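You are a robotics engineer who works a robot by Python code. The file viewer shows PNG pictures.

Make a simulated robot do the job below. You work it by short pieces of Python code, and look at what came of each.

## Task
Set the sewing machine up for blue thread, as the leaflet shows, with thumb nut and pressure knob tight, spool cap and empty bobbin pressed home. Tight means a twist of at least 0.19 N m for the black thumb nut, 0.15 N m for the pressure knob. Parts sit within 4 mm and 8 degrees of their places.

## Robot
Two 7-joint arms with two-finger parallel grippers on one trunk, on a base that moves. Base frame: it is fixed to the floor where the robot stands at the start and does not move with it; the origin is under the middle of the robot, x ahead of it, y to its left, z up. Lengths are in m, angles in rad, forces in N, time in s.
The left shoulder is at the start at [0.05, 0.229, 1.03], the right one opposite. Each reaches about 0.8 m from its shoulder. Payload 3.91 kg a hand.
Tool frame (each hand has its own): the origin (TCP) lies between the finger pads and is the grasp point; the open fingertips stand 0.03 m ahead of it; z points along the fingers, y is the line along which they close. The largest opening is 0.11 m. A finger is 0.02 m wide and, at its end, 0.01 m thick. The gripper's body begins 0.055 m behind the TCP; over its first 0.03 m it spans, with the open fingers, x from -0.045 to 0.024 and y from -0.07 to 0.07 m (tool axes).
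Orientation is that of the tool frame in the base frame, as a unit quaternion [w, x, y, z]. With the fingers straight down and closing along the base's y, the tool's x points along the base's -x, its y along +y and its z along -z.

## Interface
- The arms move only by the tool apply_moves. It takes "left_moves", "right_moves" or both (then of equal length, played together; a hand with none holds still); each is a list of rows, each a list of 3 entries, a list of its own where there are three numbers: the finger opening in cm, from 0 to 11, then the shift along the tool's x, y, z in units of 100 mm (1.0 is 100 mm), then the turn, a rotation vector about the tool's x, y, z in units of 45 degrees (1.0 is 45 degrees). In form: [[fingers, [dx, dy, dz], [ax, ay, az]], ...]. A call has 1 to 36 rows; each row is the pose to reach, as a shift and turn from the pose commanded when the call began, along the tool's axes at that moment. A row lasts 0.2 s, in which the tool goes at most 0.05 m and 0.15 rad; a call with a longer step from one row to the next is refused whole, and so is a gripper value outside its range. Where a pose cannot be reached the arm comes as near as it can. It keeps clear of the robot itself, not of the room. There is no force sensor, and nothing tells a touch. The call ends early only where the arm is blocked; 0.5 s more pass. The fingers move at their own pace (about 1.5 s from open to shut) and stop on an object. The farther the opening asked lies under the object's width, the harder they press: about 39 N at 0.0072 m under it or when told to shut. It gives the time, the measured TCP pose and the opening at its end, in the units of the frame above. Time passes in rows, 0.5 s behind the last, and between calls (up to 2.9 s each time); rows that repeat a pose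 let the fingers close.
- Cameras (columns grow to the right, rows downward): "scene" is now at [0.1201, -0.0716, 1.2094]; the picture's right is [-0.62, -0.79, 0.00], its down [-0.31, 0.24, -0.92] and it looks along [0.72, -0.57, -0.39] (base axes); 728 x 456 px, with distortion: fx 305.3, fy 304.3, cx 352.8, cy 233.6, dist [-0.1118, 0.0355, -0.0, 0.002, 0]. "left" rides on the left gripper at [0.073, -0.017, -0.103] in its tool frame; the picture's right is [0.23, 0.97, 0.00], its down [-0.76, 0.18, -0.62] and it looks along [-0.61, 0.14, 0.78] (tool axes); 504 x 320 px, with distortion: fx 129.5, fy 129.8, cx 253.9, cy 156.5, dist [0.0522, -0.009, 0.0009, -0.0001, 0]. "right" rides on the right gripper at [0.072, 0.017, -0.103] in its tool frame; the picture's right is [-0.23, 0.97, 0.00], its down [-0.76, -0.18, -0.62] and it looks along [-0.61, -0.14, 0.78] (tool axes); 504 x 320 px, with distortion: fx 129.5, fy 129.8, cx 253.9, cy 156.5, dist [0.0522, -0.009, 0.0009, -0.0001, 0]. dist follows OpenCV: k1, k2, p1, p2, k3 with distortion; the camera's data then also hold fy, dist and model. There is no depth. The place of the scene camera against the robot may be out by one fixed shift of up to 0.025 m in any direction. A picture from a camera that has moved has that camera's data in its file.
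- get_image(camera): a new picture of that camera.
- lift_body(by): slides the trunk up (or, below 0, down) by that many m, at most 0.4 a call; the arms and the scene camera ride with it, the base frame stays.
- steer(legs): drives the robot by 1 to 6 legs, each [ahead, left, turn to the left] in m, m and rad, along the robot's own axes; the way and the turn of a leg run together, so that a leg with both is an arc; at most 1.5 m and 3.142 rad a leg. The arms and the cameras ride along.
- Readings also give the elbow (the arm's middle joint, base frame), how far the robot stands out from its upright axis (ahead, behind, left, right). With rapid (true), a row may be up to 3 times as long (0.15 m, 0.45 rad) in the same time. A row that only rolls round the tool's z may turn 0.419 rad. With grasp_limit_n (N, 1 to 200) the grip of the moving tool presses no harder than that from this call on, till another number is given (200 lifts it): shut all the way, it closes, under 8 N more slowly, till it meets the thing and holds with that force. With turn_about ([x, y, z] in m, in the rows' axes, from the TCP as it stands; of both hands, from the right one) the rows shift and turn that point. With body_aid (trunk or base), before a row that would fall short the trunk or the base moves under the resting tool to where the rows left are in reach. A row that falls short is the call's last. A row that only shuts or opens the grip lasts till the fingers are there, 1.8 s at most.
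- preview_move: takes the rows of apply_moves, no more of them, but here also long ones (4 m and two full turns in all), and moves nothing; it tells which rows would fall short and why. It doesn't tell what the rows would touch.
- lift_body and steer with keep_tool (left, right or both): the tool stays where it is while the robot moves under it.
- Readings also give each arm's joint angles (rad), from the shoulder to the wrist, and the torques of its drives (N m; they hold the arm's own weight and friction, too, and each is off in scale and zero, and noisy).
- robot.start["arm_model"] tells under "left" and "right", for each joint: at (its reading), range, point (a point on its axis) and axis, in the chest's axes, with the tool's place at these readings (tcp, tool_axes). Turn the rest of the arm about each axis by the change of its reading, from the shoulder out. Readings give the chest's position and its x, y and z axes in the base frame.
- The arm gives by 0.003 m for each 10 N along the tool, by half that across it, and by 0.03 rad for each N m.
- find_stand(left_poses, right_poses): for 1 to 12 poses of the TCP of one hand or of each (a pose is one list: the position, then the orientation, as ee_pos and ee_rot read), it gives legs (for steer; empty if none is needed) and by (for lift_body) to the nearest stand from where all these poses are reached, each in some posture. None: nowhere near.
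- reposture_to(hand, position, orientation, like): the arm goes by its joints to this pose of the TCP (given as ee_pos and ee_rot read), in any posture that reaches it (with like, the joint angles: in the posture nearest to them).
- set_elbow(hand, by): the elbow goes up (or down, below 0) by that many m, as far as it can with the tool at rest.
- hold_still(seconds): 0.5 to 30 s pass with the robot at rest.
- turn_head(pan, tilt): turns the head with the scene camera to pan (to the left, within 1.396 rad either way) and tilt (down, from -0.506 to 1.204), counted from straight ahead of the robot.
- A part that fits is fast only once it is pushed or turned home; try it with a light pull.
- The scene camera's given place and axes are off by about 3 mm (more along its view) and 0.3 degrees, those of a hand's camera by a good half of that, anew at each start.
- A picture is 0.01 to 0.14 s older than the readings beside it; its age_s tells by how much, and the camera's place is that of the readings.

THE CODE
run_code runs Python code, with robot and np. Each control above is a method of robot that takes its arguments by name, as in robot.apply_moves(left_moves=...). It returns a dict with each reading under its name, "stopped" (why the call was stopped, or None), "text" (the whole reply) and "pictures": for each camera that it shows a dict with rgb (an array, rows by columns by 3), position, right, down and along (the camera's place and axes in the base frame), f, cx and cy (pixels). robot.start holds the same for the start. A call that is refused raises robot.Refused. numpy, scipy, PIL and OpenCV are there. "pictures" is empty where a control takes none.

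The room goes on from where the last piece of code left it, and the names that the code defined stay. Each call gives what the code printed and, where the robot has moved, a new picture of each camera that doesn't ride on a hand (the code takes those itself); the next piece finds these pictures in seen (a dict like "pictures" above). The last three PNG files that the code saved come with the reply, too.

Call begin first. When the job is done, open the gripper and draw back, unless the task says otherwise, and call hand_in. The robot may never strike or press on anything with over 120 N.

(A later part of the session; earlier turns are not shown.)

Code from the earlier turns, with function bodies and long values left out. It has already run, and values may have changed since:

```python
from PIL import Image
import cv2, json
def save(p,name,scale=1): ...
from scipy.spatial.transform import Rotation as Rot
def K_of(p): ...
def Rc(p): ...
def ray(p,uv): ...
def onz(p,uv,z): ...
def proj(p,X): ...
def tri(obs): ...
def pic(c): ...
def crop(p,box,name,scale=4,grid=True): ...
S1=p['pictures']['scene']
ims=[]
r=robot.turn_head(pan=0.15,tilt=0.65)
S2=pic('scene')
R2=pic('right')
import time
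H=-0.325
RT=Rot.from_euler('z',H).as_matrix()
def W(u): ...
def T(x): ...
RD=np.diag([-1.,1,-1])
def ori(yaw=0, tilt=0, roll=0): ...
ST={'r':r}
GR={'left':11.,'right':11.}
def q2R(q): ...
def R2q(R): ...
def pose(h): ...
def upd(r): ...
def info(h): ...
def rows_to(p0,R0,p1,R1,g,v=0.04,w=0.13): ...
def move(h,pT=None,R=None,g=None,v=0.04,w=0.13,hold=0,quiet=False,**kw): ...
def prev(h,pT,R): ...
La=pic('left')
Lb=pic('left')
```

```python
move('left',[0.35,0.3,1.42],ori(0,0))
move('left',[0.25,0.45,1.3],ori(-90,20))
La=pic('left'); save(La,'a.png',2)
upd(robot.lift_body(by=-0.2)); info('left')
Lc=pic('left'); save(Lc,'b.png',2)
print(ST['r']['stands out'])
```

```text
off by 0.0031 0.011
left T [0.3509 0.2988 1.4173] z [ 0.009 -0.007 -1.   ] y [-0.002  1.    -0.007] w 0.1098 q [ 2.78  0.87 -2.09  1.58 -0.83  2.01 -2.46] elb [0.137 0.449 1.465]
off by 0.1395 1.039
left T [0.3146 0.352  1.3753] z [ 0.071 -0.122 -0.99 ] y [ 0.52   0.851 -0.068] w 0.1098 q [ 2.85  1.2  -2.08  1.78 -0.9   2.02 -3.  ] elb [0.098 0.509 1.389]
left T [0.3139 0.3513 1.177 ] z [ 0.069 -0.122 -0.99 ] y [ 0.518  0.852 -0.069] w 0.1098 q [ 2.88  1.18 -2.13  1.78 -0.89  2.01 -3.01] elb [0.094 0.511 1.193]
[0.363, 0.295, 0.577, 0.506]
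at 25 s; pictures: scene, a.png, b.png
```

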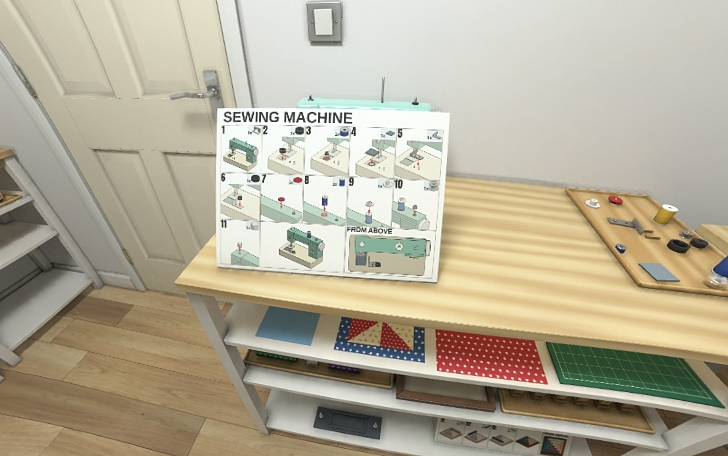

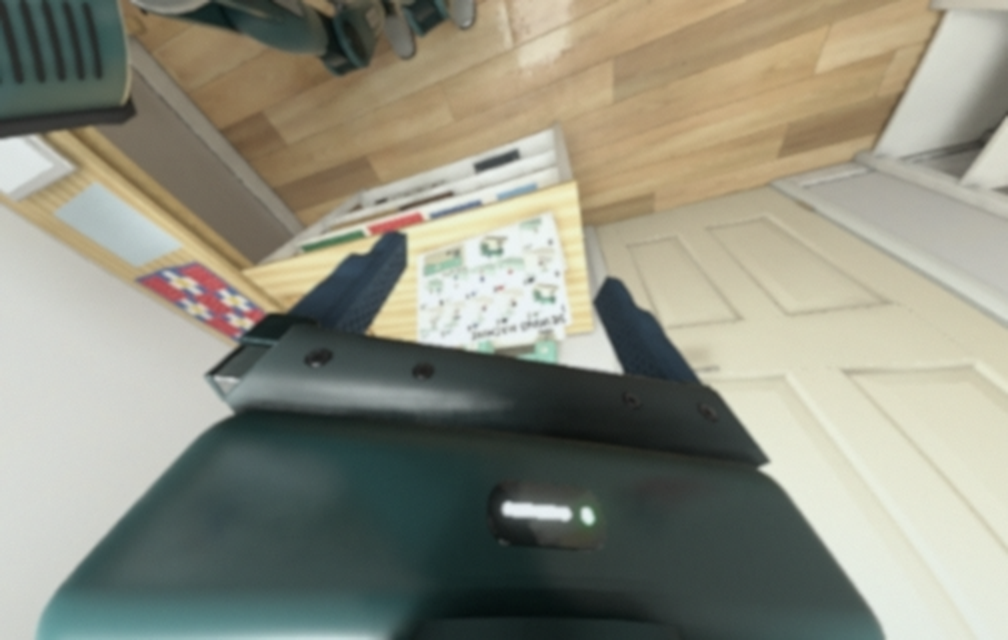

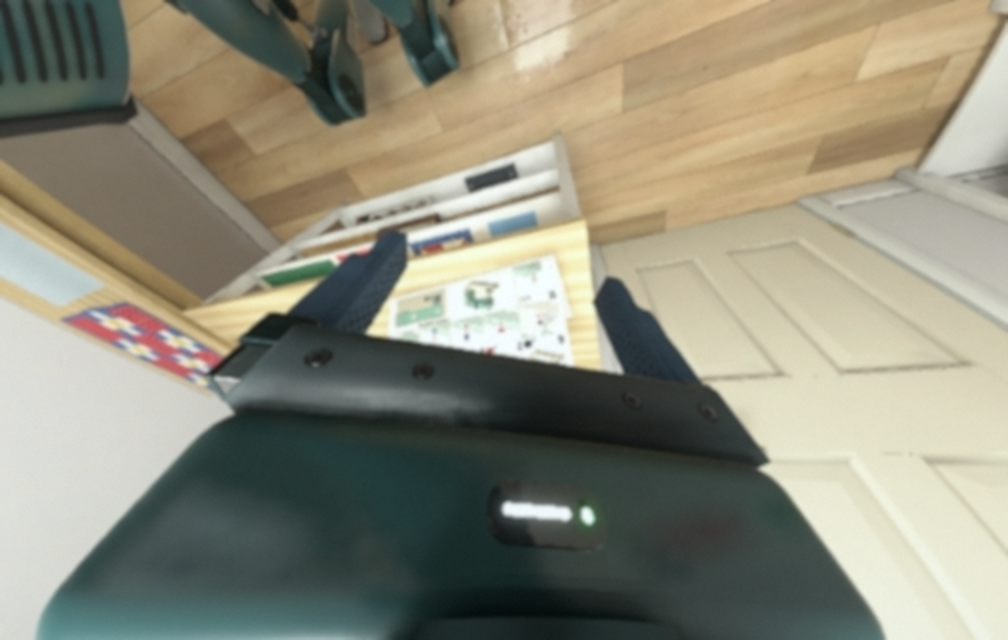

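```python
for z in (0.3,0.4,0.5): print(z,'low',T(onz(Lc,(170,61),z)).round(3),T(onz(Lc,(217,42),z)).round(3),' high',T(onz(La,(172,36),z)).round(3),T(onz(La,(213,17),z)).round(3))
def bodyT():
    x,y,h=ST['r']['robot x, y, heading']; return T([x,y,0])[:2].round(3),round(np.degrees(h-H),1),ST['r']['chest position'][2]
print(bodyT())
# arm model FK
AM=robot.start['arm_model']
def fk(h,q,chain=False):
    m=AM[h]; R=np.eye(3); t=np.zeros(3); pts=[]
    for i in range(7):
        a=np.array(m['axis'][i]); a=a/np.linalg.norm(a); p=np.array(m['point'][i])
        pts.append(R@p+t)
        Ri=Rot.from_rotvec(a*(q[i]-m['at'][i])).as_matrix()
        t=t+R@(p-Ri@p); R=R@Ri
    P=R@np.array(m['tcp'])+t; RR=R@np.array(m['tool_axes']).T
    return (P,RR,pts) if chain else (P,RR)
r=ST['r']
for h in ('left','right'):
    P,RR=fk(h,r[h+'_joint angles']); C=np.array(r['chest axes']); print(C@P+r['chest position'], C.T@P+r['chest position'], r[h+'_ee_pos'])
    print(np.round(fk(h,np.zeros(7),True)[2],3),fk(h,np.zeros(7)))
```

```text
0.3 low [ 0.2   -0.259  0.3  ] [0.21  0.076 0.3  ]  high [ 0.089 -0.268  0.3  ] [0.1   0.049 0.3  ]
0.4 low [ 0.204 -0.192  0.4  ] [0.212 0.108 0.4  ]  high [ 0.102 -0.212  0.4  ] [0.112 0.078 0.4  ]
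0.5 low [ 0.207 -0.126  0.5  ] [0.215 0.14  0.5  ]  high [ 0.114 -0.156  0.5  ] [0.123 0.107 0.5  ]
(array([-0.001,  0.001]), np.float64(-0.2), 1.0688)
[0.18521774 0.43398051 1.17708463] [0.41012598 0.23317523 1.17708463] [0.4097, 0.2327, 1.177]
[[ 0.05   0.165  0.   ]
 [ 0.05   0.229  0.   ]
 [ 0.05   0.229 -0.093]
 [ 0.07   0.229 -0.31 ]
 [ 0.05   0.229 -0.406]
 [ 0.05   0.229 -0.61 ]
 [ 0.05   0.229 -0.665]] (array([ 0.05004225,  0.2289769 , -0.79999808]), array([[-1.00000076e+00,  7.69959752e-05, -1.04107736e-05],
       [ 7.72352218e-05,  1.00000103e+00,  7.70738841e-05],
       [ 9.45673093e-06,  7.74331341e-05, -1.00000036e+00]]))
[ 0.41650176 -0.23974998  1.25306293] [ 0.18582029 -0.44291058  1.25306293] [0.1848, -0.4436, 1.2534]
[[ 0.05  -0.165  0.   ]
 [ 0.05  -0.229  0.   ]
 [ 0.05  -0.229 -0.093]
 [ 0.07  -0.229 -0.31 ]
 [ 0.05  -0.229 -0.406]
 [ 0.05  -0.229 -0.61 ]
 [ 0.05  -0.229 -0.665]] (array([ 0.04981179, -0.22908959, -0.79999532]), array([[-1.00000031e+00,  4.68432743e-05, -1.36527328e-04],
       [ 4.69203920e-05,  1.00000049e+00, -1.25961920e-04],
       [ 1.36041438e-04, -1.25888357e-04, -1.00000017e+00]]))
at 25 s; pictures: none, as the robot has not moved
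```

```python
move('left',[0.30,0.33,1.25],ori(0,0))
upd(robot.steer(legs=[[0.17,0.13,0]]))
upd(robot.turn_head(pan=0.0,tilt=0.75))
print(bodyT())
S3=pic('scene')
save(S3,'a.png',2)
```

```text
off by 0.0603 0.429
left T [0.3117 0.3462 1.1931] z [ 0.058 -0.093 -0.994] y [ 0.405  0.912 -0.061] w 0.1098 q [ 2.95  1.11 -2.2   1.74 -0.85  2.01 -2.9 ] elb [0.092 0.5   1.218]
(array([0.169, 0.131]), np.float64(-0.1), 1.069)
at 29 s; pictures: scene, a.png
```

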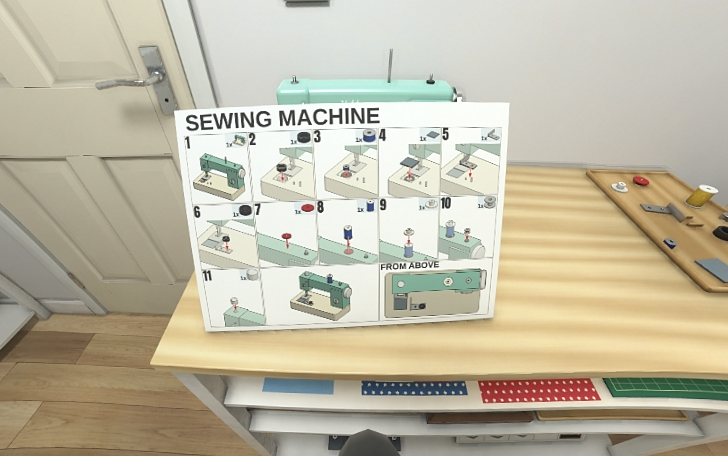

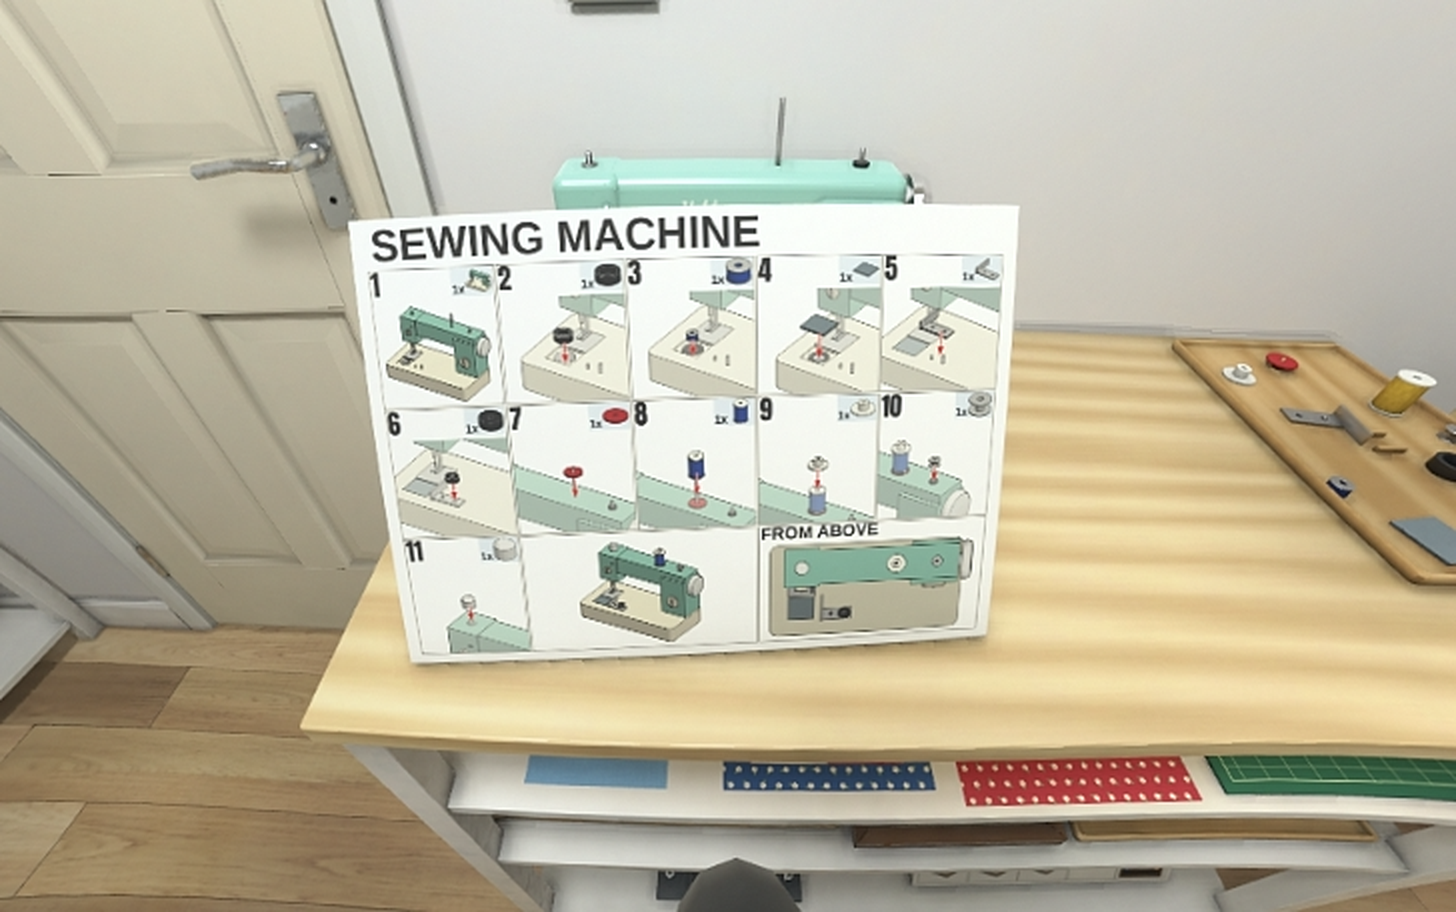

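```python
crop(S3,(240,120,510,205),'a.png',6,False)
crop(S3,(185,190,510,275),'b.png',5,False)
crop(S3,(195,255,505,335),'c.png',5,False)
```

```text
at 29 s; pictures: a.png, b.png, c.png
```

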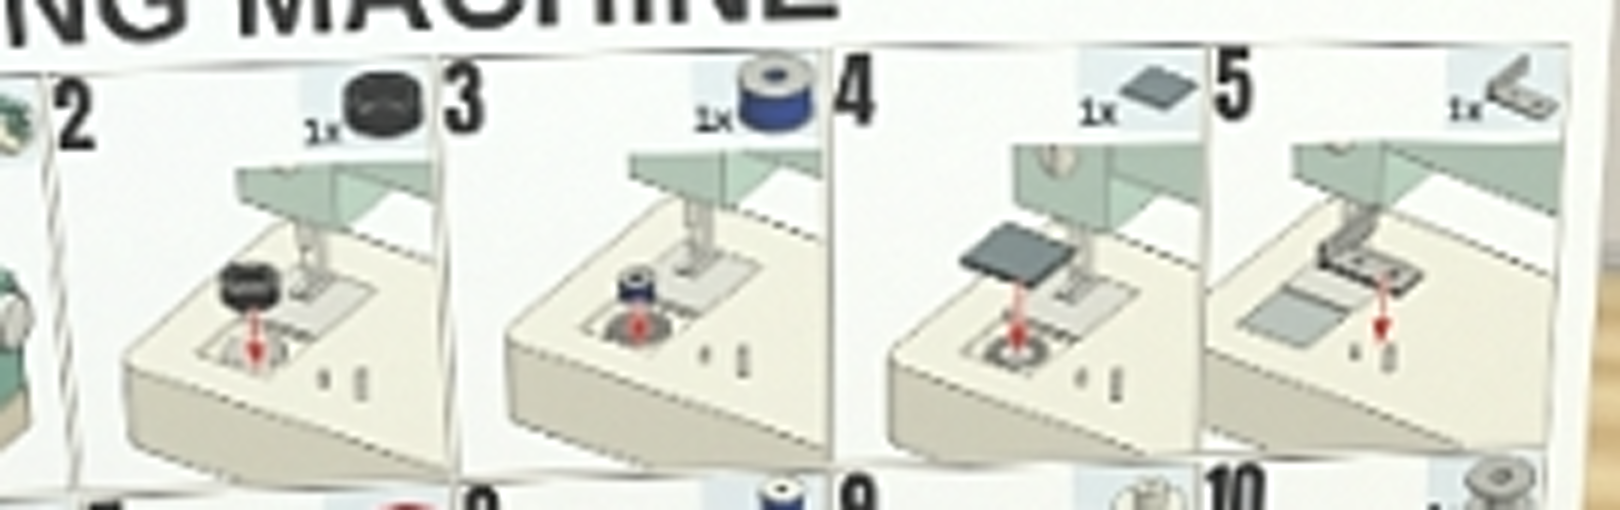

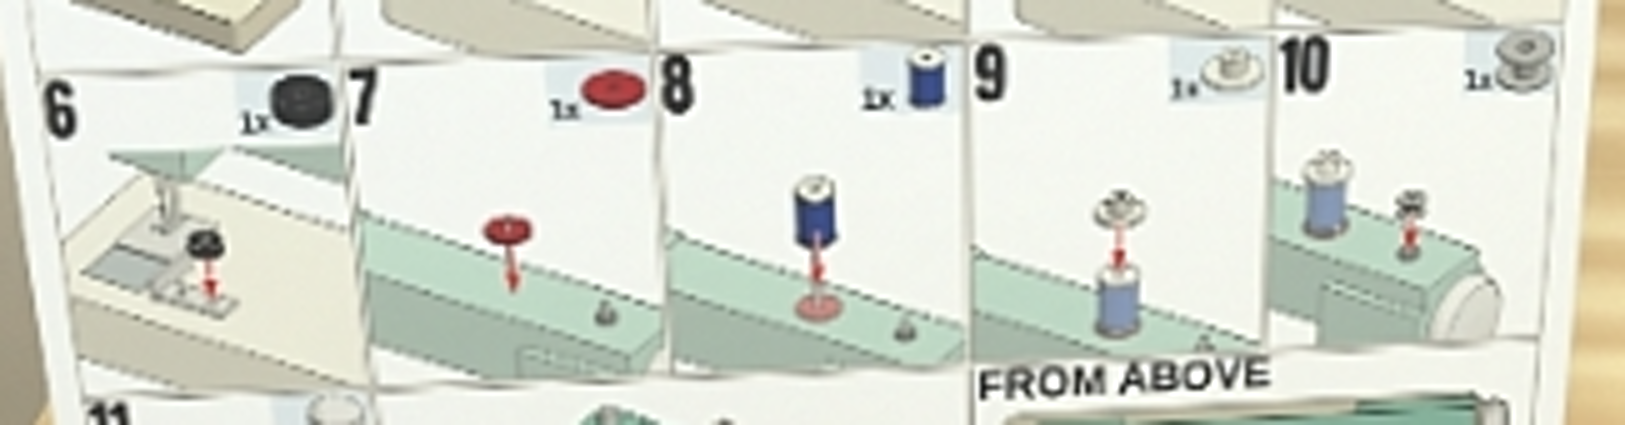

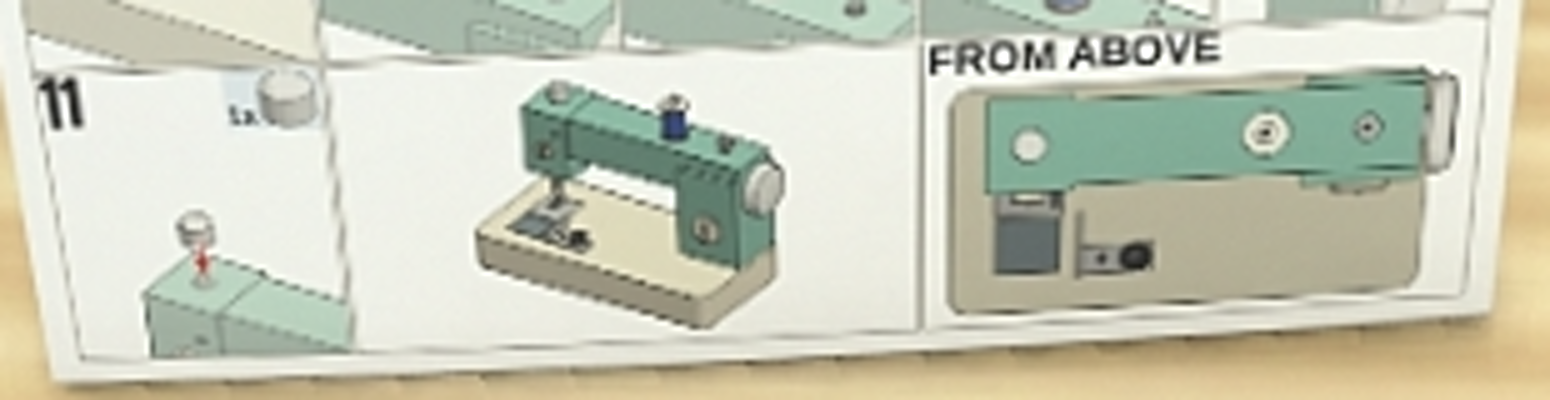

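```python
print('shelf leg',T(onz(S1,(113,316),0)).round(3),T(onz(S1,(27,391),0)).round(3))
print('door bottom',T(onz(S1,(163,324),0)).round(3),T(onz(S1,(210,333),0)).round(3),T(onz(S3,(107,314),0)).round(3),T(onz(S3,(175,314),0)).round(3))
X,e=tri([(S1,(208,135)),(S2,(190,159.5)),(S3,(97,85))]);print('handle',T(X).round(3),e)
X,e=tri([(S1,(358,70)),(S2,(327,104))]);print('switch',T(X).round(3),e)
for n,a,b,c in [('pin top',(414,120.5),(379.5,156.5),(391,49)),('pin base',(412,144.5),(378.3,175.5),(389,82)),('tableFL',(195.5,314),(206.5,342),(150.5,363)),('leafTL',(253.5,143.5),(239.3,201),(174.3,110.5)),('leafTR',(483.7,152),(432.5,209.5),(509.7,103))]:
    X,e=tri([(S1,a),(S2,b),(S3,c)]);print(n,T(X).round(4),e)
q=ims[0]
print('cupboard',T(onz(ims[1],(823-728,205),0)).round(3),T(onz(ims[1],(925-728,150),0)).round(3))
print('side table',T(onz(S2,(652,279),0.80)).round(3),T(onz(S2,(727,358),0.80)).round(3), T(onz(R2,(140,0),0.8)).round(3),T(onz(R2,(215,160),0.8)).round(3))
print(ST['r']['stands out'])
```

```text
shelf leg [1.   1.65 0.  ] [0.534 1.607 0.   ]
door bottom [1.029 1.311 0.   ] [1.043 1.013 0.   ] [1.029 1.311 0.   ] [1.041 0.966 0.   ]
handle [0.956 0.682 1.032] [array([ 0.4, -0.4]), array([-0.1, -0.1]), array([-0.2,  0.9])]
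switch [0.996 0.22  1.204] [array([-0.1, -0. ]), array([0.1, 0. ])]
pin top [0.9099 0.0625 1.0928] [array([ 0.2, -0. ]), array([-0.3, -0.1]), array([0.2, 0.3])]
pin base [0.911  0.0625 1.035 ] [array([ 0.3, -0.1]), array([-0.1,  0.1]), array([-0.2,  0. ])]
tableFL [0.4685 0.4123 0.805 ] [array([-0.4, -0.1]), array([-0.1,  0. ]), array([ 0.7, -0.2])]
leafTL [0.6597 0.3487 1.0779] [array([ 0. , -0.4]), array([ 0.1, -0.2]), array([-0.1,  1.1])]
leafTR [ 0.685  -0.0675  1.078 ] [array([ 0.4, -0.1]), array([-0.1,  0.2]), array([-0.4, -0.2])]
cupboard [-0.111  1.667  0.   ] [0.477 1.595 0.   ]
side table [ 0.852 -0.78   0.8  ] [ 0.601 -0.78   0.8  ] [ 0.02  -0.719  0.8  ] [ 0.798 -0.772  0.8  ]
[0.363, 0.295, 0.569, 0.506]
at 29 s; pictures: none, as the robot has not moved
```

```python
from scipy.optimize import least_squares
LO=np.array(AM['left']['range'])[:,0];HI=np.array(AM['left']['range'])[:,1]
def chest(stand=None):
    # returns position and axes of the chest in table frame; stand=(u,v,deg,z)
    if stand is None:
        r=ST['r']; return T(r['chest position']), RT.T@np.array(r['chest axes']).T
    return np.array([stand[0],stand[1],stand[3]]),Rot.from_euler('z',stand[2],degrees=True).as_matrix()
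def ik(h,pT,R,stand=None,n=20,seed=0,q0=None):
    c,C=chest(stand); P=C.T@(np.array(pT)-c); RR=C.T@RT.T@R
    rng=np.random.default_rng(seed); out=[]
    def f(q):
        p,r_=fk(h,q); return np.r_[(p-P),0.3*Rot.from_matrix(r_.T@RR).as_rotvec()]
    for i in range(n):
        s=rng.uniform(LO+.1,HI-.1) if (q0 is None or i>0) else np.clip(q0,LO+.051,HI-.051)
        o=least_squares(f,s,bounds=(LO+.05,HI-.05),max_nfev=60)
        if np.linalg.norm(o.fun)<1e-3:
            pts=fk(h,o.x,True)[2]
            out.append((o.x,C@pts[3]+c,min((o.x-LO).min(),(HI-o.x).min())))
    return out
def show(o):
    for q,e,m in sorted(o,key=lambda t:-t[2]): print(np.round(q,2),'elb',np.round(e,2),'m',round(m,2))
t=time.time()
show(ik('left',[0.35,0.2,1.2],ori(0,80,180),stand=(0,0,0,1.27),n=14))
print(time.time()-t)
show(ik('right',[0.35,-0.2,1.2],ori(0,80,180),stand=(0,0,0,1.27),n=14))
```

```text
5.025306224822998
at 29 s; pictures: none, as the robot has not moved
```

```python
AX={h:[np.array(a)/np.linalg.norm(a) for a in AM[h]['axis']] for h in AM}
def skew(a): return np.array([[0,-a[2],a[1]],[a[2],0,-a[0]],[-a[1],a[0],0]])
SK={h:[skew(a) for a in AX[h]] for h in AM}; SK2={h:[k@k for k in SK[h]] for h in AM}
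PT={h:np.array(AM[h]['point']) for h in AM}; I3=np.eye(3)
def fkJ(h,q):
    m=AM[h]; R=I3; t=np.zeros(3); pts=np.zeros((7,3)); ax=np.zeros((7,3))
    for i in range(7):
        p=PT[h][i]; pts[i]=R@p+t; ax[i]=R@AX[h][i]; d=q[i]-m['at'][i]
        Ri=I3+np.sin(d)*SK[h][i]+(1-np.cos(d))*SK2[h][i]
        t=t+R@(p-Ri@p); R=R@Ri
    P=R@np.array(m['tcp'])+t; RR=R@np.array(m['tool_axes']).T
    J=np.vstack([np.cross(ax,P-pts).T,ax.T])
    return P,RR,pts,J
def ik(h,pT,R,stand=None,n=20,seed=0,q0=None,mar=.05):
    c,C=chest(stand); P=C.T@(np.array(pT)-c); RR=C.T@RT.T@R
    rng=np.random.default_rng(seed); out=[]
    Wt=np.array([1,1,1,.3,.3,.3])
    for i in range(n):
        q=rng.uniform(LO+.1,HI-.1) if (q0 is None or i>0) else np.array(q0,float)
        for it in range(60):
            p,r_,pts,J=fkJ(h,q)
            e=np.r_[P-p,cv2.Rodrigues(RR@r_.T)[0].ravel()]*Wt
            if np.linalg.norm(e)<3e-4:
                out.append((q,C@pts[3]+c,min((q-LO).min(),(HI-q).min()))); break
            J=J*Wt[:,None]
            dq=J.T@np.linalg.solve(J@J.T+1e-4*np.eye(6),e)
            act=((q<=LO+mar+1e-6)&(dq<0))|((q>=HI-mar-1e-6)&(dq>0))
            if act.any():
                J[:,act]=0; dq=J.T@np.linalg.solve(J@J.T+1e-4*np.eye(6),e)
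            dq*=min(1,0.5/max(1e-9,np.abs(dq).max()))
            q=np.clip(q+dq,LO+mar,HI-mar)
    return out
t=time.time()
show(ik('left',[0.45,0.22,1.2],ori(0,90,180),stand=(0,0,0,1.27),n=14))
print(time.time()-t)
show(ik('left',[0.45,0.2,1.0],ori(0,0,180),stand=(0,0,0,1.27),n=30))
print()
show(ik('right',[0.45,-0.2,1.0],ori(0,0,180),stand=(0,0,0,1.27),n=30))
```

```text
0.6922004222869873
[ 1.06  0.77 -1.17  1.81 -1.91  1.68  0.95] elb [0.26 0.43 1.16] m 0.32
[ 1.91  0.66 -2.29  1.81 -1.4   1.03  1.  ] elb [0.29 0.41 1.34] m 0.28
[ 0.89  0.7  -0.93  1.81  1.11 -1.82 -2.26] elb [0.25 0.42 1.12] m 0.18
[ 0.81  0.64 -0.82  1.81 -2.11  1.9   0.84] elb [0.25 0.4  1.1 ] m 0.11
[ 0.78  0.62 -0.77  1.81  1.   -1.93 -2.32] elb [0.24 0.4  1.1 ] m 0.08
[ 0.76  0.6  -0.74  1.81 -2.17  1.95  0.81] elb [0.24 0.39 1.09] m 0.06
[ 0.76  0.6  -0.74  1.81  0.97 -1.95 -2.33] elb [0.24 0.39 1.09] m 0.06

[ 1.07  0.77 -1.18  1.81 -1.91  1.68  0.95] elb [ 0.26 -0.43  1.16] m 0.33
[ 1.91  0.66 -2.29  1.81 -1.4   1.03  1.  ] elb [ 0.29 -0.41  1.34] m 0.28
[ 0.89  0.7  -0.93  1.81  1.11 -1.82 -2.26] elb [ 0.25 -0.42  1.12] m 0.19
[ 0.81  0.64 -0.81  1.81 -2.11  1.9   0.84] elb [ 0.25 -0.4   1.1 ] m 0.11
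[ 0.78  0.62 -0.77  1.81  1.   -1.93 -2.32] elb [ 0.24 -0.4   1.1 ] m 0.08
[ 0.76  0.6  -0.74  1.81 -2.17  1.95  0.81] elb [ 0.24 -0.39  1.09] m 0.06
[ 0.76  0.6  -0.74  1.81  0.97 -1.95 -2.33] elb [ 0.24 -0.39  1.09] m 0.06
at 29 s; pictures: none, as the robot has not moved
```

```python
def goto(u,v,deg):
    (x,y),h,z=bodyT(); d=Rot.from_euler('z',-h,degrees=True).as_matrix()@np.array([u-x,v-y,0])
    legs=[]
    if np.linalg.norm(d)>0.004: legs.append([float(d[0]),float(d[1]),0.])
    if abs(deg-h)>0.5: legs.append([0.,0.,float(np.radians(deg-h))])
    if legs: upd(robot.steer(legs=legs))
    print('body',bodyT(),ST['r']['stands out'])
def look(pT):
    c,C=chest(); d=C.T@(np.array(pT)-c-C@np.array([0.06,0,0.2]))
    upd(robot.turn_head(pan=float(np.clip(np.arctan2(d[1],d[0]),-1.39,1.39)),tilt=float(np.clip(np.arctan2(-d[2],np.hypot(d[0],d[1])),-.5,1.2))))
    return pic('scene')
upd(robot.lift_body(by=0.15))
goto(0.17,0.72,-45)
goto(0.40,0.70,-45)
S4=look([0.85,0.2,0.9]); print(T(S4['position']))
save(S4,'a.png',2)
```

```text
body (array([0.166, 0.718]), np.float64(-44.1), 1.2169) [0.363, 0.295, 0.568, 0.505]
body (array([0.398, 0.694]), np.float64(-44.6), 1.217) [0.362, 0.295, 0.568, 0.505]
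[0.48950827 0.59822071 1.3628    ]
at 42 s; pictures: scene, a.png
```

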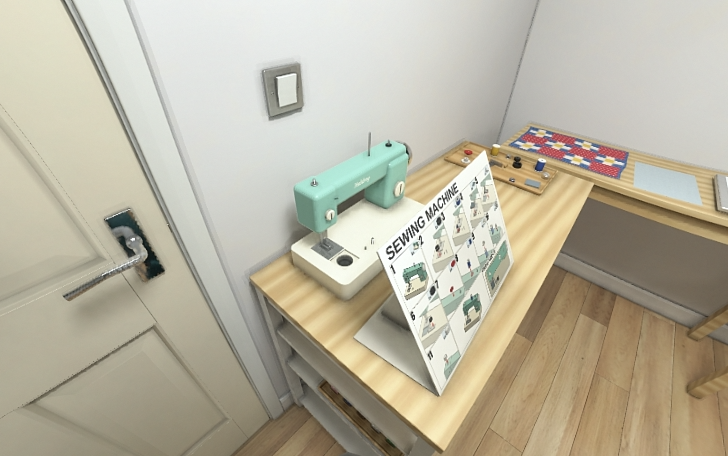

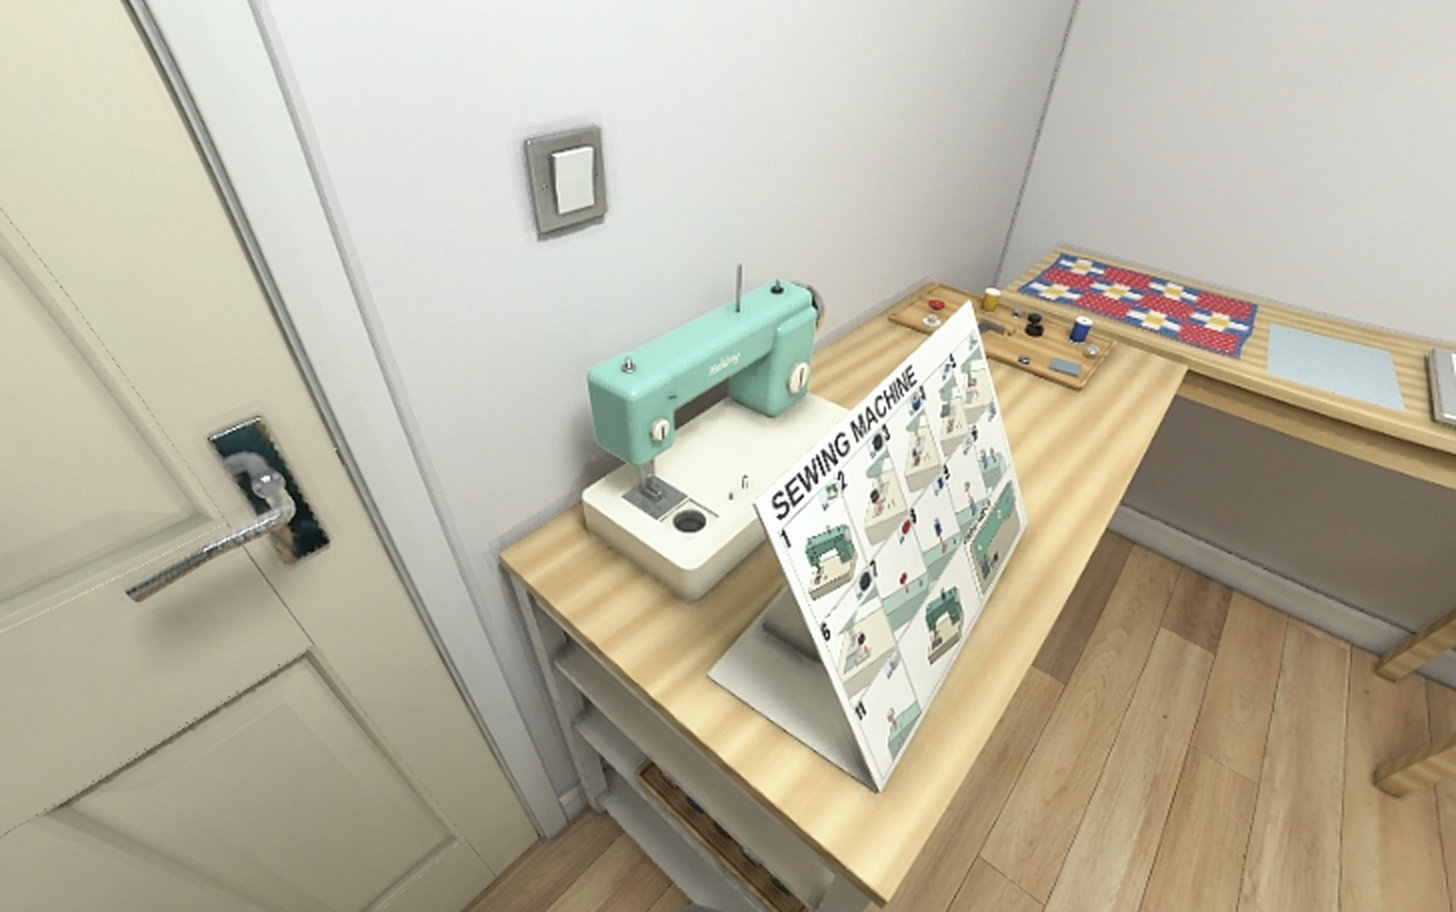

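```python
crop(S4,(280,120,430,310),'a.png',6)
upd(robot.lift_body(by=-0.15))
goto(0.47,0.72,-55)
S5=look([0.85,0.2,0.9]); print(T(S5['position']))
crop(S5,(260,120,450,320),'b.png',6)
info('left');info('right')
```

```text
body (array([0.472, 0.722]), np.float64(-55.0), 1.0687) [0.363, 0.295, 0.569, 0.507]
[0.55243734 0.60813344 1.2309    ]
left T [0.931  0.6618 1.1928] z [-0.046 -0.098 -0.994] y [ 0.98   0.186 -0.063] w 0.1098 q [ 2.95  1.11 -2.2   1.74 -0.85  2.01 -2.9 ] elb [0.933 0.932 1.217]
right T [0.3545 0.2557 1.2531] z [-0.001 -0.002 -1.   ] y [ 0.822  0.57  -0.002] w 0.11 q [ 0.02  2.38  0.53  1.48 -0.71  2.01 -2.8 ] elb [0.148 0.422 1.302]
at 48 s; pictures: scene, a.png, b.png
```

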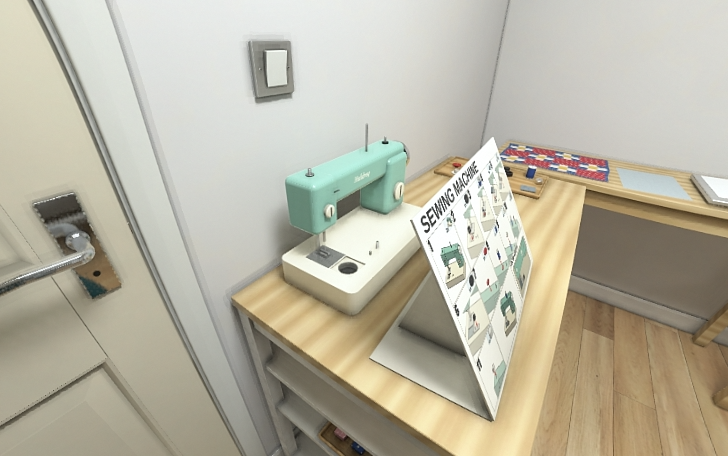

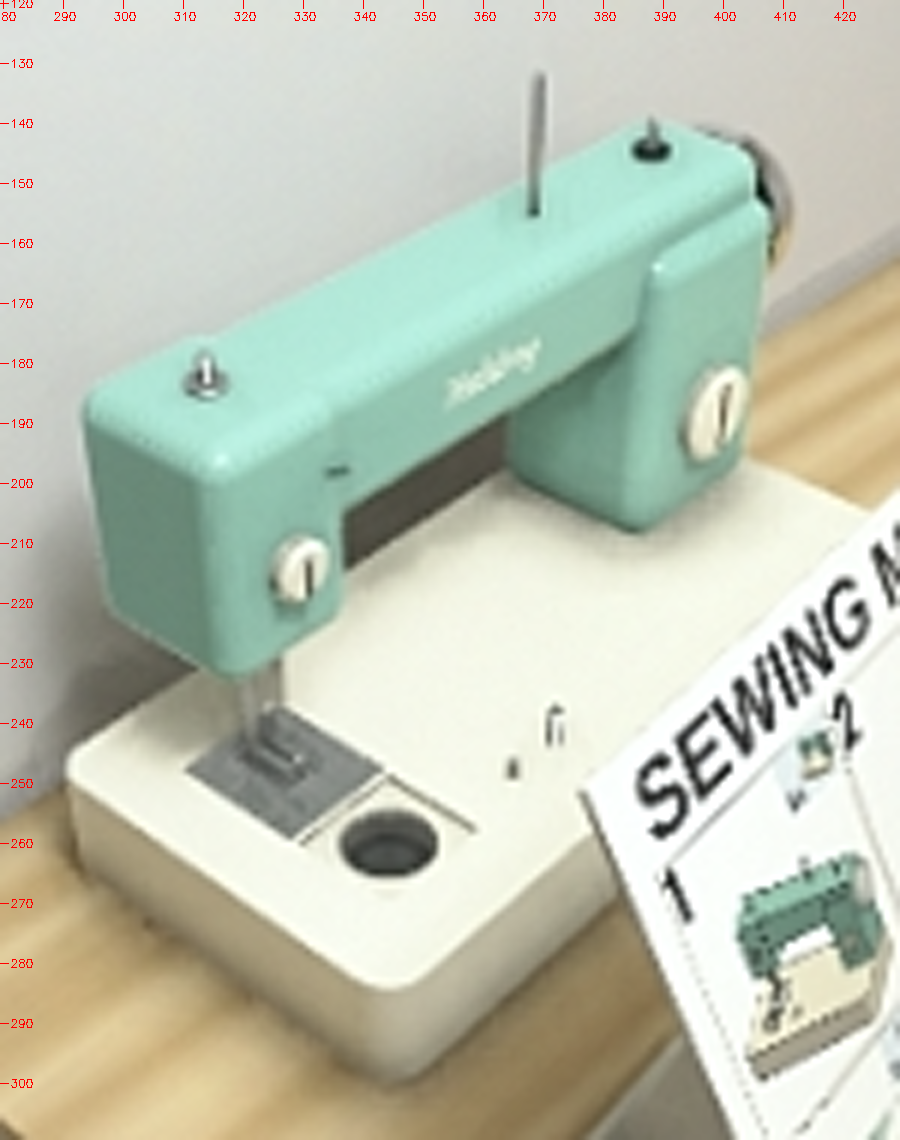

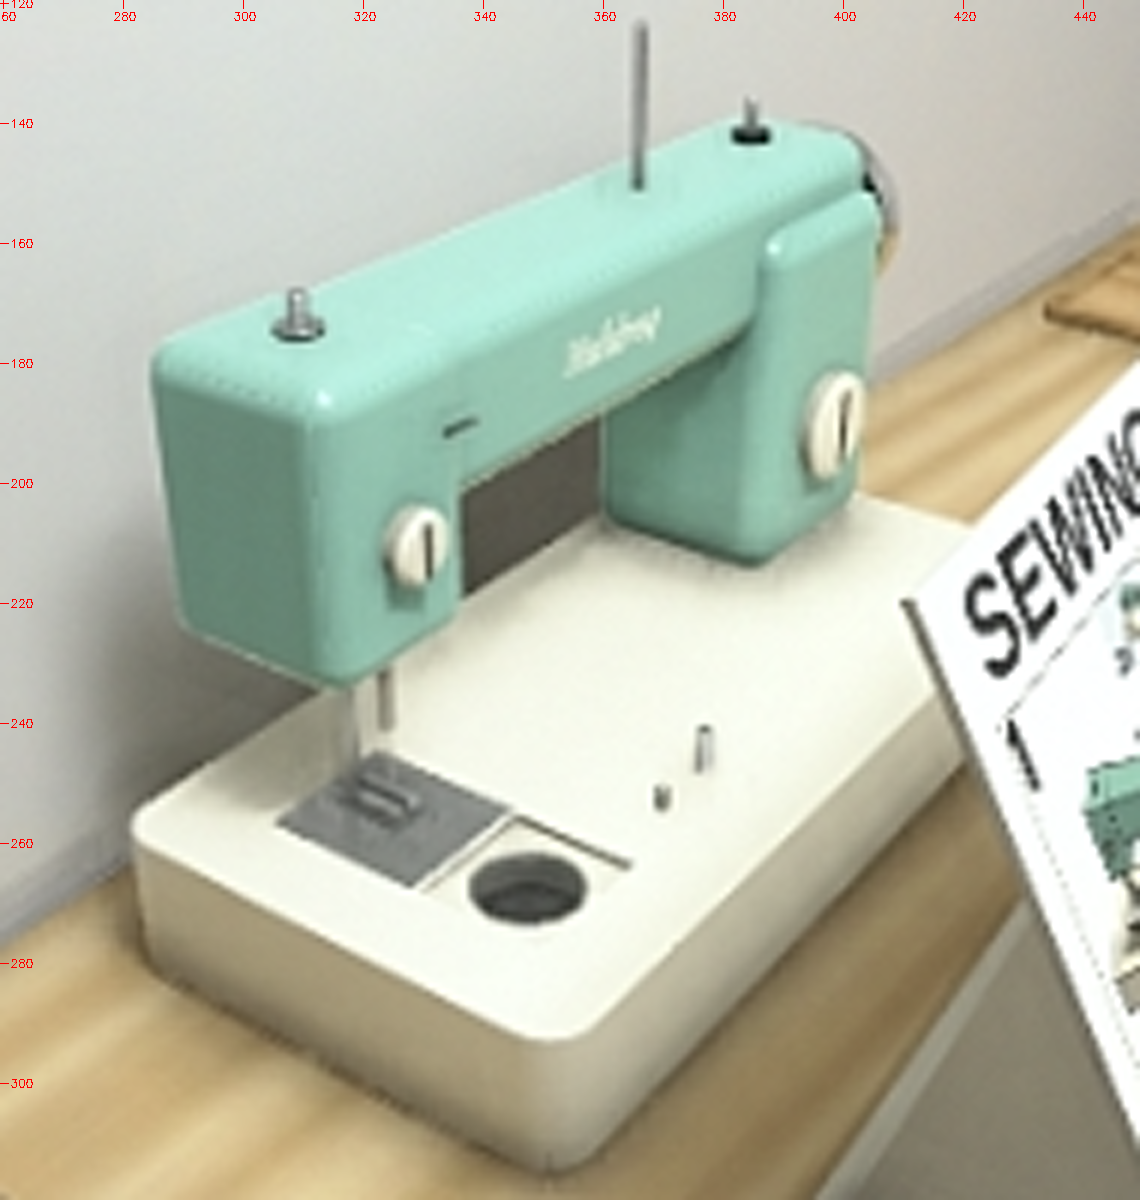

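```python
goto(0.40,0.72,-55)
F={}
for n,o in [('well',[(S4,(344.3,260.2)),(S5,(347.3,267.5))]),('pegtop',[(S4,(365,246)),(S5,(369.8,250.7))]),('pegbot',[(S4,(364.8,248.7)),(S5,(369.7,254))]),('studtop',[(S4,(372.2,237.5)),(S5,(377,240.8))]),('studbot',[(S4,(371.8,243.3)),(S5,(376.5,247.5))]),
 ('pin top',[(S1,(414,120.5)),(S2,(379.5,156.5)),(S3,(391,49)),(S4,(369.3,132)),(S5,(366.3,123.3))]),('pin base',[(S1,(412,144.5)),(S2,(378.3,175.5)),(S3,(389,82)),(S4,(368.4,155)),(S5,(365.9,150.6))]),
 ('knobstud',[(S2,(315.2,167.5)),(S4,(313.5,179)),(S5,(308.8,168))]),('winder',[(S2,(407.3,172.5)),(S4,(388.2,139.5)),(S5,(384.6,136.3))]),
 ('rec BR',[(S4,(344,248.3)),(S5,(345,255.3))]),('rec FR',[(S4,(358.7,257.8)),(S5,(365,263.3))]),('rec BL',[(S4,(329,260)),(S5,(329.5,268))]),
 ('np BL',[(S4,(310.3,247.7)),(S5,(305.3,256.3))]),('np FL',[(S4,(328,259.3)),(S5,(328,267.3))]),('np FR',[(S4,(343.3,247.8)),(S5,(344.5,254))]),
 ('dial',[(S2,(312.7,197)),(S4,(331,216)),(S5,(331,211.3))]),('headcorner',[(S4,(316,196.7)),(S5,(313,186.3))]),('guidepin',[(S4,(337,197.8)),(S5,(338.5,189.8))]),('footBL',[(S4,(354,337.5)),(S5,(370,357.5))])]:
    X,e=tri(o);F[n]=T(X);print(n,T(X).round(4),e)
```

```text
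body (array([0.396, 0.719]), np.float64(-55.6), 1.0693) [0.363, 0.295, 0.569, 0.507]
well [0.8332 0.2433 0.8651] [array([-0., -0.]), array([0., 0.])]
pegtop [0.8215 0.1838 0.8757] [array([0., 0.]), array([-0.1, -0. ])]
pegbot [0.8201 0.186  0.8694] [array([0., 0.]), array([-0.1, -0. ])]
studtop [0.8211 0.1582 0.8862] [array([0., 0.]), array([-0., -0.])]
studbot [0.8179 0.1634 0.8733] [array([-0.1, -0.1]), array([0.2, 0.1])]
pin top [0.9174 0.0624 1.0916] [array([0.4, 0. ]), array([-0.1, -0.8]), array([-0.3,  0.2]), array([0.1, 0.3]), array([0.2, 0.5])]
pin base [0.9174 0.0625 1.0333] [array([0.4, 0. ]), array([ 0.1, -0.4]), array([-0.6, -0.1]), array([0.2, 0.3]), array([0. , 0.2])]
knobstud [0.9148 0.2437 1.0466] [array([ 0. , -0.3]), array([0., 0.]), array([0.2, 0.5])]
winder [ 0.9186 -0.0171  1.0483] [array([ 0.1, -0.4]), array([0. , 0.2]), array([0.1, 0.2])]
rec BR [0.8608 0.2146 0.8654] [array([0., 0.]), array([-0., -0.])]
rec FR [0.8064 0.2235 0.8756] [array([0.2, 0.1]), array([-0.2, -0.1])]
rec BL [0.8552 0.27   0.8708] [array([0.1, 0.1]), array([-0.1, -0.1])]
np BL [0.9158 0.2721 0.8729] [array([0.1, 0. ]), array([-0.1, -0. ])]
np FL [0.8591 0.2696 0.8703] [array([0., 0.]), array([-0., -0.])]
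np FR [0.8566 0.2213 0.8743] [array([-0., -0.]), array([0., 0.])]
dial [0.8676 0.2441 0.9756] [array([ 0. , -0.2]), array([ 0.2, -0.2]), array([-0. ,  0.5])]
headcorner [0.8835 0.2681 1.029 ] [array([-0.2, -0.1]), array([0.3, 0.1])]
guidepin [0.8645 0.2266 1.0133] [array([0.4, 0.2]), array([-0.5, -0.3])]
footBL [0.7052 0.3541 0.8145] [array([-0.1, -0.2]), array([0.2, 0.2])]
at 49 s; pictures: scene
```

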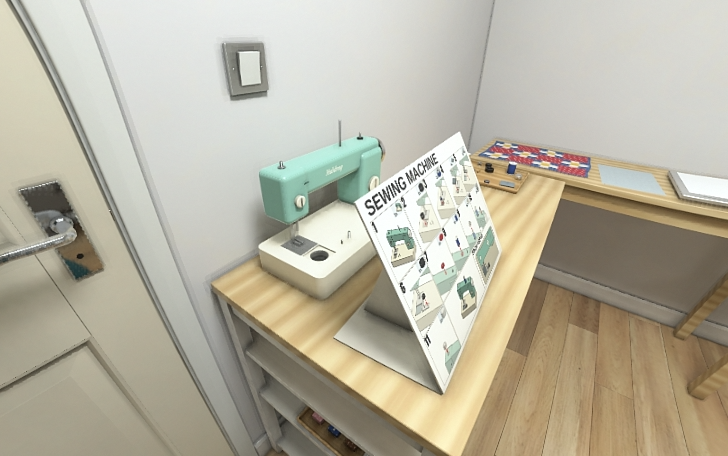

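```python
goto(0.1,0.75,0)
upd(robot.lift_body(by=0.15))
def repost(h,pT,R,like=None):
    kw={} if like is None else {'like':[float(x) for x in like]}
    upd(robot.reposture_to(hand=h,position=W(pT).tolist(),orientation=R2q(R),**kw)); info(h)
c,C=chest();print(c)
o=ik('right',[0.52,0.66,1.10],ori(90,0,0),n=25);show(o)
print()
o=ik('left',[0.45,1.0,1.05],ori(0,0,180),n=25);show(o)
```

```text
body (array([0.109, 0.747]), np.float64(0.1), 1.07) [0.363, 0.295, 0.569, 0.507]
[0.10517631 0.74983715 1.22      ]
[ 1.73  0.55 -1.53  1.86  1.73 -1.65 -0.25] elb [0.43 0.38 1.26] m 0.36
[ 2.36  0.33 -2.31  1.86 -0.88  1.07  2.63] elb [0.37 0.43 1.42] m 0.26
[ 2.48  0.22 -2.46  1.86 -0.69  0.96  2.49] elb [0.36 0.47 1.45] m 0.1
[ 1.43  0.49 -1.18  1.86  1.54 -1.92 -0.23] elb [0.44 0.39 1.19] m 0.09

[-0.87  2.08  0.84  2.26 -1.37  1.3   1.05] elb [0.29 1.24 1.32] m 0.25
[-0.64  2.23  0.55  2.26  1.88 -1.11 -2.14] elb [0.29 1.22 1.37] m 0.25
[ 2.2   1.09 -2.21  2.26 -1.4   1.35  1.06] elb [0.29 1.25 1.3 ] m 0.25
[-0.91  2.06  0.9   2.26  1.75 -1.33 -2.08] elb [0.29 1.24 1.31] m 0.24
[-0.49  2.45  0.33  2.26 -1.1   0.88  0.89] elb [0.29 1.17 1.42] m 0.12
[ 2.43  0.98 -2.49  2.26 -1.31  1.19  1.02] elb [0.29 1.23 1.35] m 0.08
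[ 0.94  1.03 -0.77  2.26  1.48 -1.95 -2.06] elb [0.3  1.24 1.13] m 0.06
[ 0.93  1.03 -0.76  2.26  1.47 -1.96 -2.06] elb [0.3  1.24 1.13] m 0.05
[ 0.93  1.03 -0.75  2.26 -1.67  1.96  1.08] elb [0.3  1.24 1.13] m 0.05
[ 0.93  1.03 -0.76  2.26 -1.67  1.96  1.08] elb [0.3  1.24 1.13] m 0.05
at 57 s; pictures: scene
```

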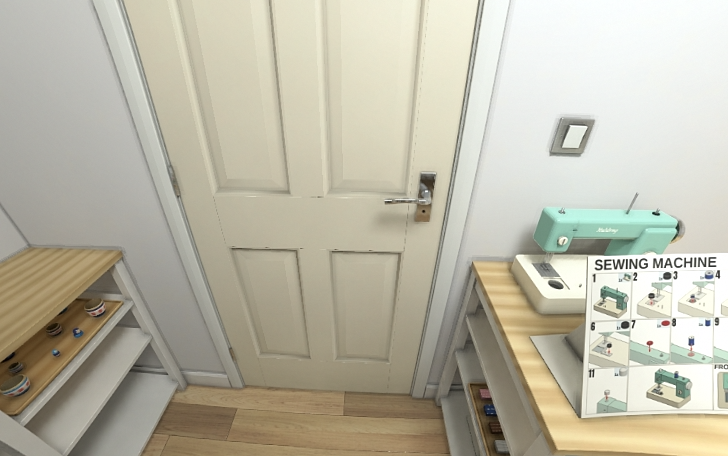

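```python
def pick_q(h,pT,R,ref,stand=None):
    o=ik(h,pT,R,stand=stand,n=25,q0=ref)
    if not o: return None
    o.sort(key=lambda t:np.linalg.norm(t[0]-ref)-1.0*min(t[2],0.4))
    return o[0][0]
QN=np.array([1.5,0.7,-1.6,1.7,-1.5,1.5,0.9])
q=pick_q('right',[0.55,0.70,1.2],ori(90,0,180),QN);print(q)
repost('right',[0.55,0.70,1.2],ori(90,0,180),q)
q=pick_q('left',[0.55,1.0,1.2],ori(0,0,180),QN);print(q)
repost('left',[0.55,1.0,1.2],ori(0,0,180),q)
C1=look([0.55,0.8,1.27]);save(C1,'a.png',2); C1p={h:pose(h) for h in ('left','right')}
```

```text
[ 2.06167971  0.35544191 -1.68448059  1.5400688  -1.11419552  1.64715729
 -0.3955589 ]
Traceback (most recent call last):
  File "code20", line 9, in <module>
    repost('right',[0.55,0.70,1.2],ori(90,0,180),q)
    ~~~~~~^^^^^^^^^^^^^^^^^^^^^^^^^^^^^^^^^^^^^^^^^
  File "code19", line 6, in repost
    upd(robot.reposture_to(hand=h,position=W(pT).tolist(),orientation=R2q(R),**kw)); info(h)
        ~~~~~~~~~~~~~~~~~~^^^^^^^^^^^^^^^^^^^^^^^^^^^^^^^^^^^^^^^^^^^^^^^^^^^^^^^^
Refused: it found no way there; nothing moved
at 57 s; pictures: scene
```

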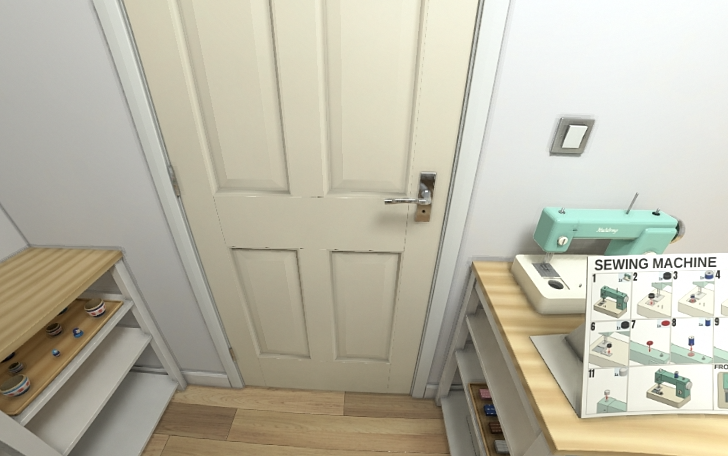

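```python
def fkT(h,q,stand=None):
    c,C=chest(stand); p,R,pts,J=fkJ(h,q); return C@p+c, RT@C@R, C@pts[3]+c, C@pts[5]+c
qa=np.array(ST['r']['right_joint angles']); qb=np.array([1.5,0.7,-1.6,1.7,-1.5,1.5,0.0])
for s in np.linspace(0,1,11):
    p,R,e,w=fkT('right',qa+(qb-qa)*s); print(round(s,1),p.round(2),T(R[:,2]).round(2),e.round(2))
```

```text
0.0 [0.42 0.39 1.4 ] [-0.  0. -1.] [0.17 0.31 1.45]
0.1 [0.42 0.32 1.37] [ 0.05  0.11 -0.99] [0.14 0.28 1.41]
0.2 [0.41 0.27 1.31] [ 0.07  0.22 -0.97] [0.13 0.25 1.36]
0.3 [0.42 0.25 1.24] [ 0.07  0.32 -0.94] [0.13 0.22 1.31]
0.4 [0.44 0.26 1.17] [ 0.05  0.4  -0.91] [0.15 0.21 1.26]
0.5 [0.47 0.29 1.11] [-0.    0.46 -0.89] [0.18 0.21 1.22]
0.6 [0.5  0.34 1.07] [-0.07  0.47 -0.88] [0.22 0.22 1.19]
0.7 [0.53 0.41 1.03] [-0.13  0.44 -0.89] [0.27 0.24 1.17]
0.8 [0.55 0.48 1.01] [-0.17  0.36 -0.92] [0.32 0.26 1.16]
0.9 [0.56 0.54 1.  ] [-0.17  0.23 -0.96] [0.37 0.3  1.18]
1.0 [0.56 0.59 0.99] [-0.11  0.08 -0.99] [0.4  0.34 1.2 ]
at 57 s; pictures: none, as the robot has not moved
```

```python
print('desk',T(onz(ims[0],(76,155),0.78)).round(2),T(onz(ims[0],(0,180),0.78)).round(2))
upd(robot.lift_body(by=0.05))
goto(-0.05,0.72,0)
def jpath(h,qb,n=4):
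    qa=np.array(ST['r'][h+'_joint angles'])
    for s in np.linspace(0,1,n+1)[1:]:
        q=qa+(qb-qa)*s; p,R,e,w=fkT(h,q); repost(h,p,R,q)
jpath('right',qb,3)
```

```text
desk [-1.13  1.38  0.78] [-1.21  1.12  0.78]
body (array([-0.053,  0.725]), np.float64(0.1), 1.2694) [0.363, 0.295, 0.569, 0.507]
right T [0.2685 0.2211 1.268 ] z [ 0.064  0.349 -0.935] y [0.936 0.305 0.178] w 0.11 q [ 0.47  1.86 -0.18  1.55 -0.94  1.81 -1.89] elb [-0.026  0.196  1.353]
right T [0.3648 0.3598 1.0923] z [-0.111  0.462 -0.88 ] y [ 0.948 -0.215 -0.233] w 0.11 q [ 0.95  1.24 -0.83  1.63 -1.25  1.68 -0.93] elb [0.098 0.203 1.216]
right T [0.4014 0.5651 1.0416] z [-0.114  0.076 -0.991] y [ 0.83  -0.541 -0.137] w 0.11 q [ 1.48  0.7  -1.57  1.7  -1.51  1.52  0.  ] elb [0.245 0.31  1.246]
at 66 s; pictures: scene
```

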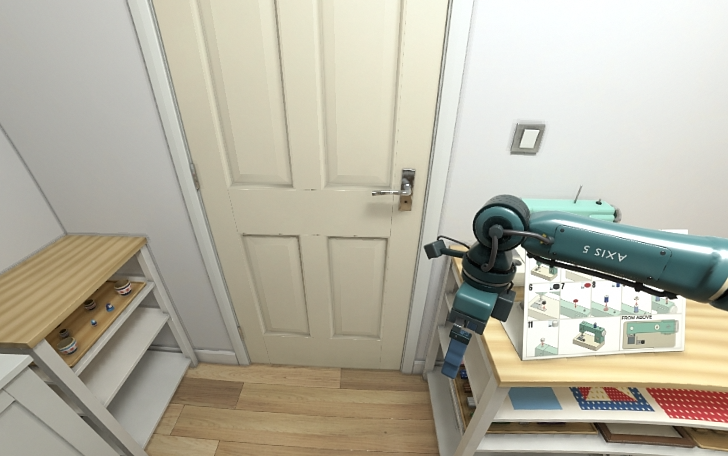

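```python
qa=np.array(ST['r']['left_joint angles']);qb=np.array([1.5,0.8,-1.6,1.5,-1.5,1.5,0.6])
for s in np.linspace(0,1,4):
    p,R,e,w=fkT('left',qa+(qb-qa)*s); print(round(s,1),p.round(2),T(R[:,2]).round(2),e.round(2))
jpath('left',qb,2)
move('right',[0.42,0.70,1.27],ori(90,0,180))
C1=look([0.42,0.70,1.37]); C1p=pose('right')
im=crop(C1,(260,100,460,340),None,5)
def mark(im,p,X,box,scale,col=(255,0,0),r=3):
    for uv in proj(p,X):
        cv2.circle(im,(int(round((uv[0]-box[0]+.5)*scale)),int(round((uv[1]-box[1]+.5)*scale))),r,col,-1)
P,R=C1p
mark(im,C1,[P+R@np.array([x,0,z]) for x in np.arange(-0.08,0.121,0.02) for z in np.arange(-0.24,0.041,0.02)],(260,100),5,r=2)
mark(im,C1,[P],(260,100),5,(0,255,0))
Image.fromarray(im).save('a.png')
```

```text
0.0 [0.26 1.07 1.39] [ 0.06 -0.09 -0.99] [0.04 1.22 1.42]
0.3 [0.36 1.05 1.31] [ 0.02 -0.03 -1.  ] [0.12 1.2  1.4 ]
0.7 [0.43 1.01 1.19] [-0.02 -0.02 -1.  ] [0.19 1.18 1.35]
1.0 [0.45 0.97 1.04] [-0.08 -0.08 -0.99] [0.23 1.16 1.25]
left T [0.4008 1.0299 1.258 ] z [-0.    -0.021 -1.   ] y [-0.976  0.216 -0.004] w 0.1098 q [ 2.21  0.96 -1.89  1.62 -1.18  1.76 -1.14] elb [0.155 1.196 1.383]
left T [0.4499 0.9673 1.0366] z [-0.083 -0.078 -0.993] y [-0.085 -0.993  0.085] w 0.1098 q [ 1.51  0.8  -1.6   1.51 -1.5   1.51  0.61] elb [0.226 1.159 1.25 ]
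right T [0.4185 0.6992 1.2721] z [ 0.004  0.002 -1.   ] y [1.    0.004 0.004] w 0.11 q [ 1.96  0.23 -1.5   1.31 -1.24  1.81 -0.44] elb [0.278 0.445 1.381]
at 74 s; pictures: scene, a.png
```

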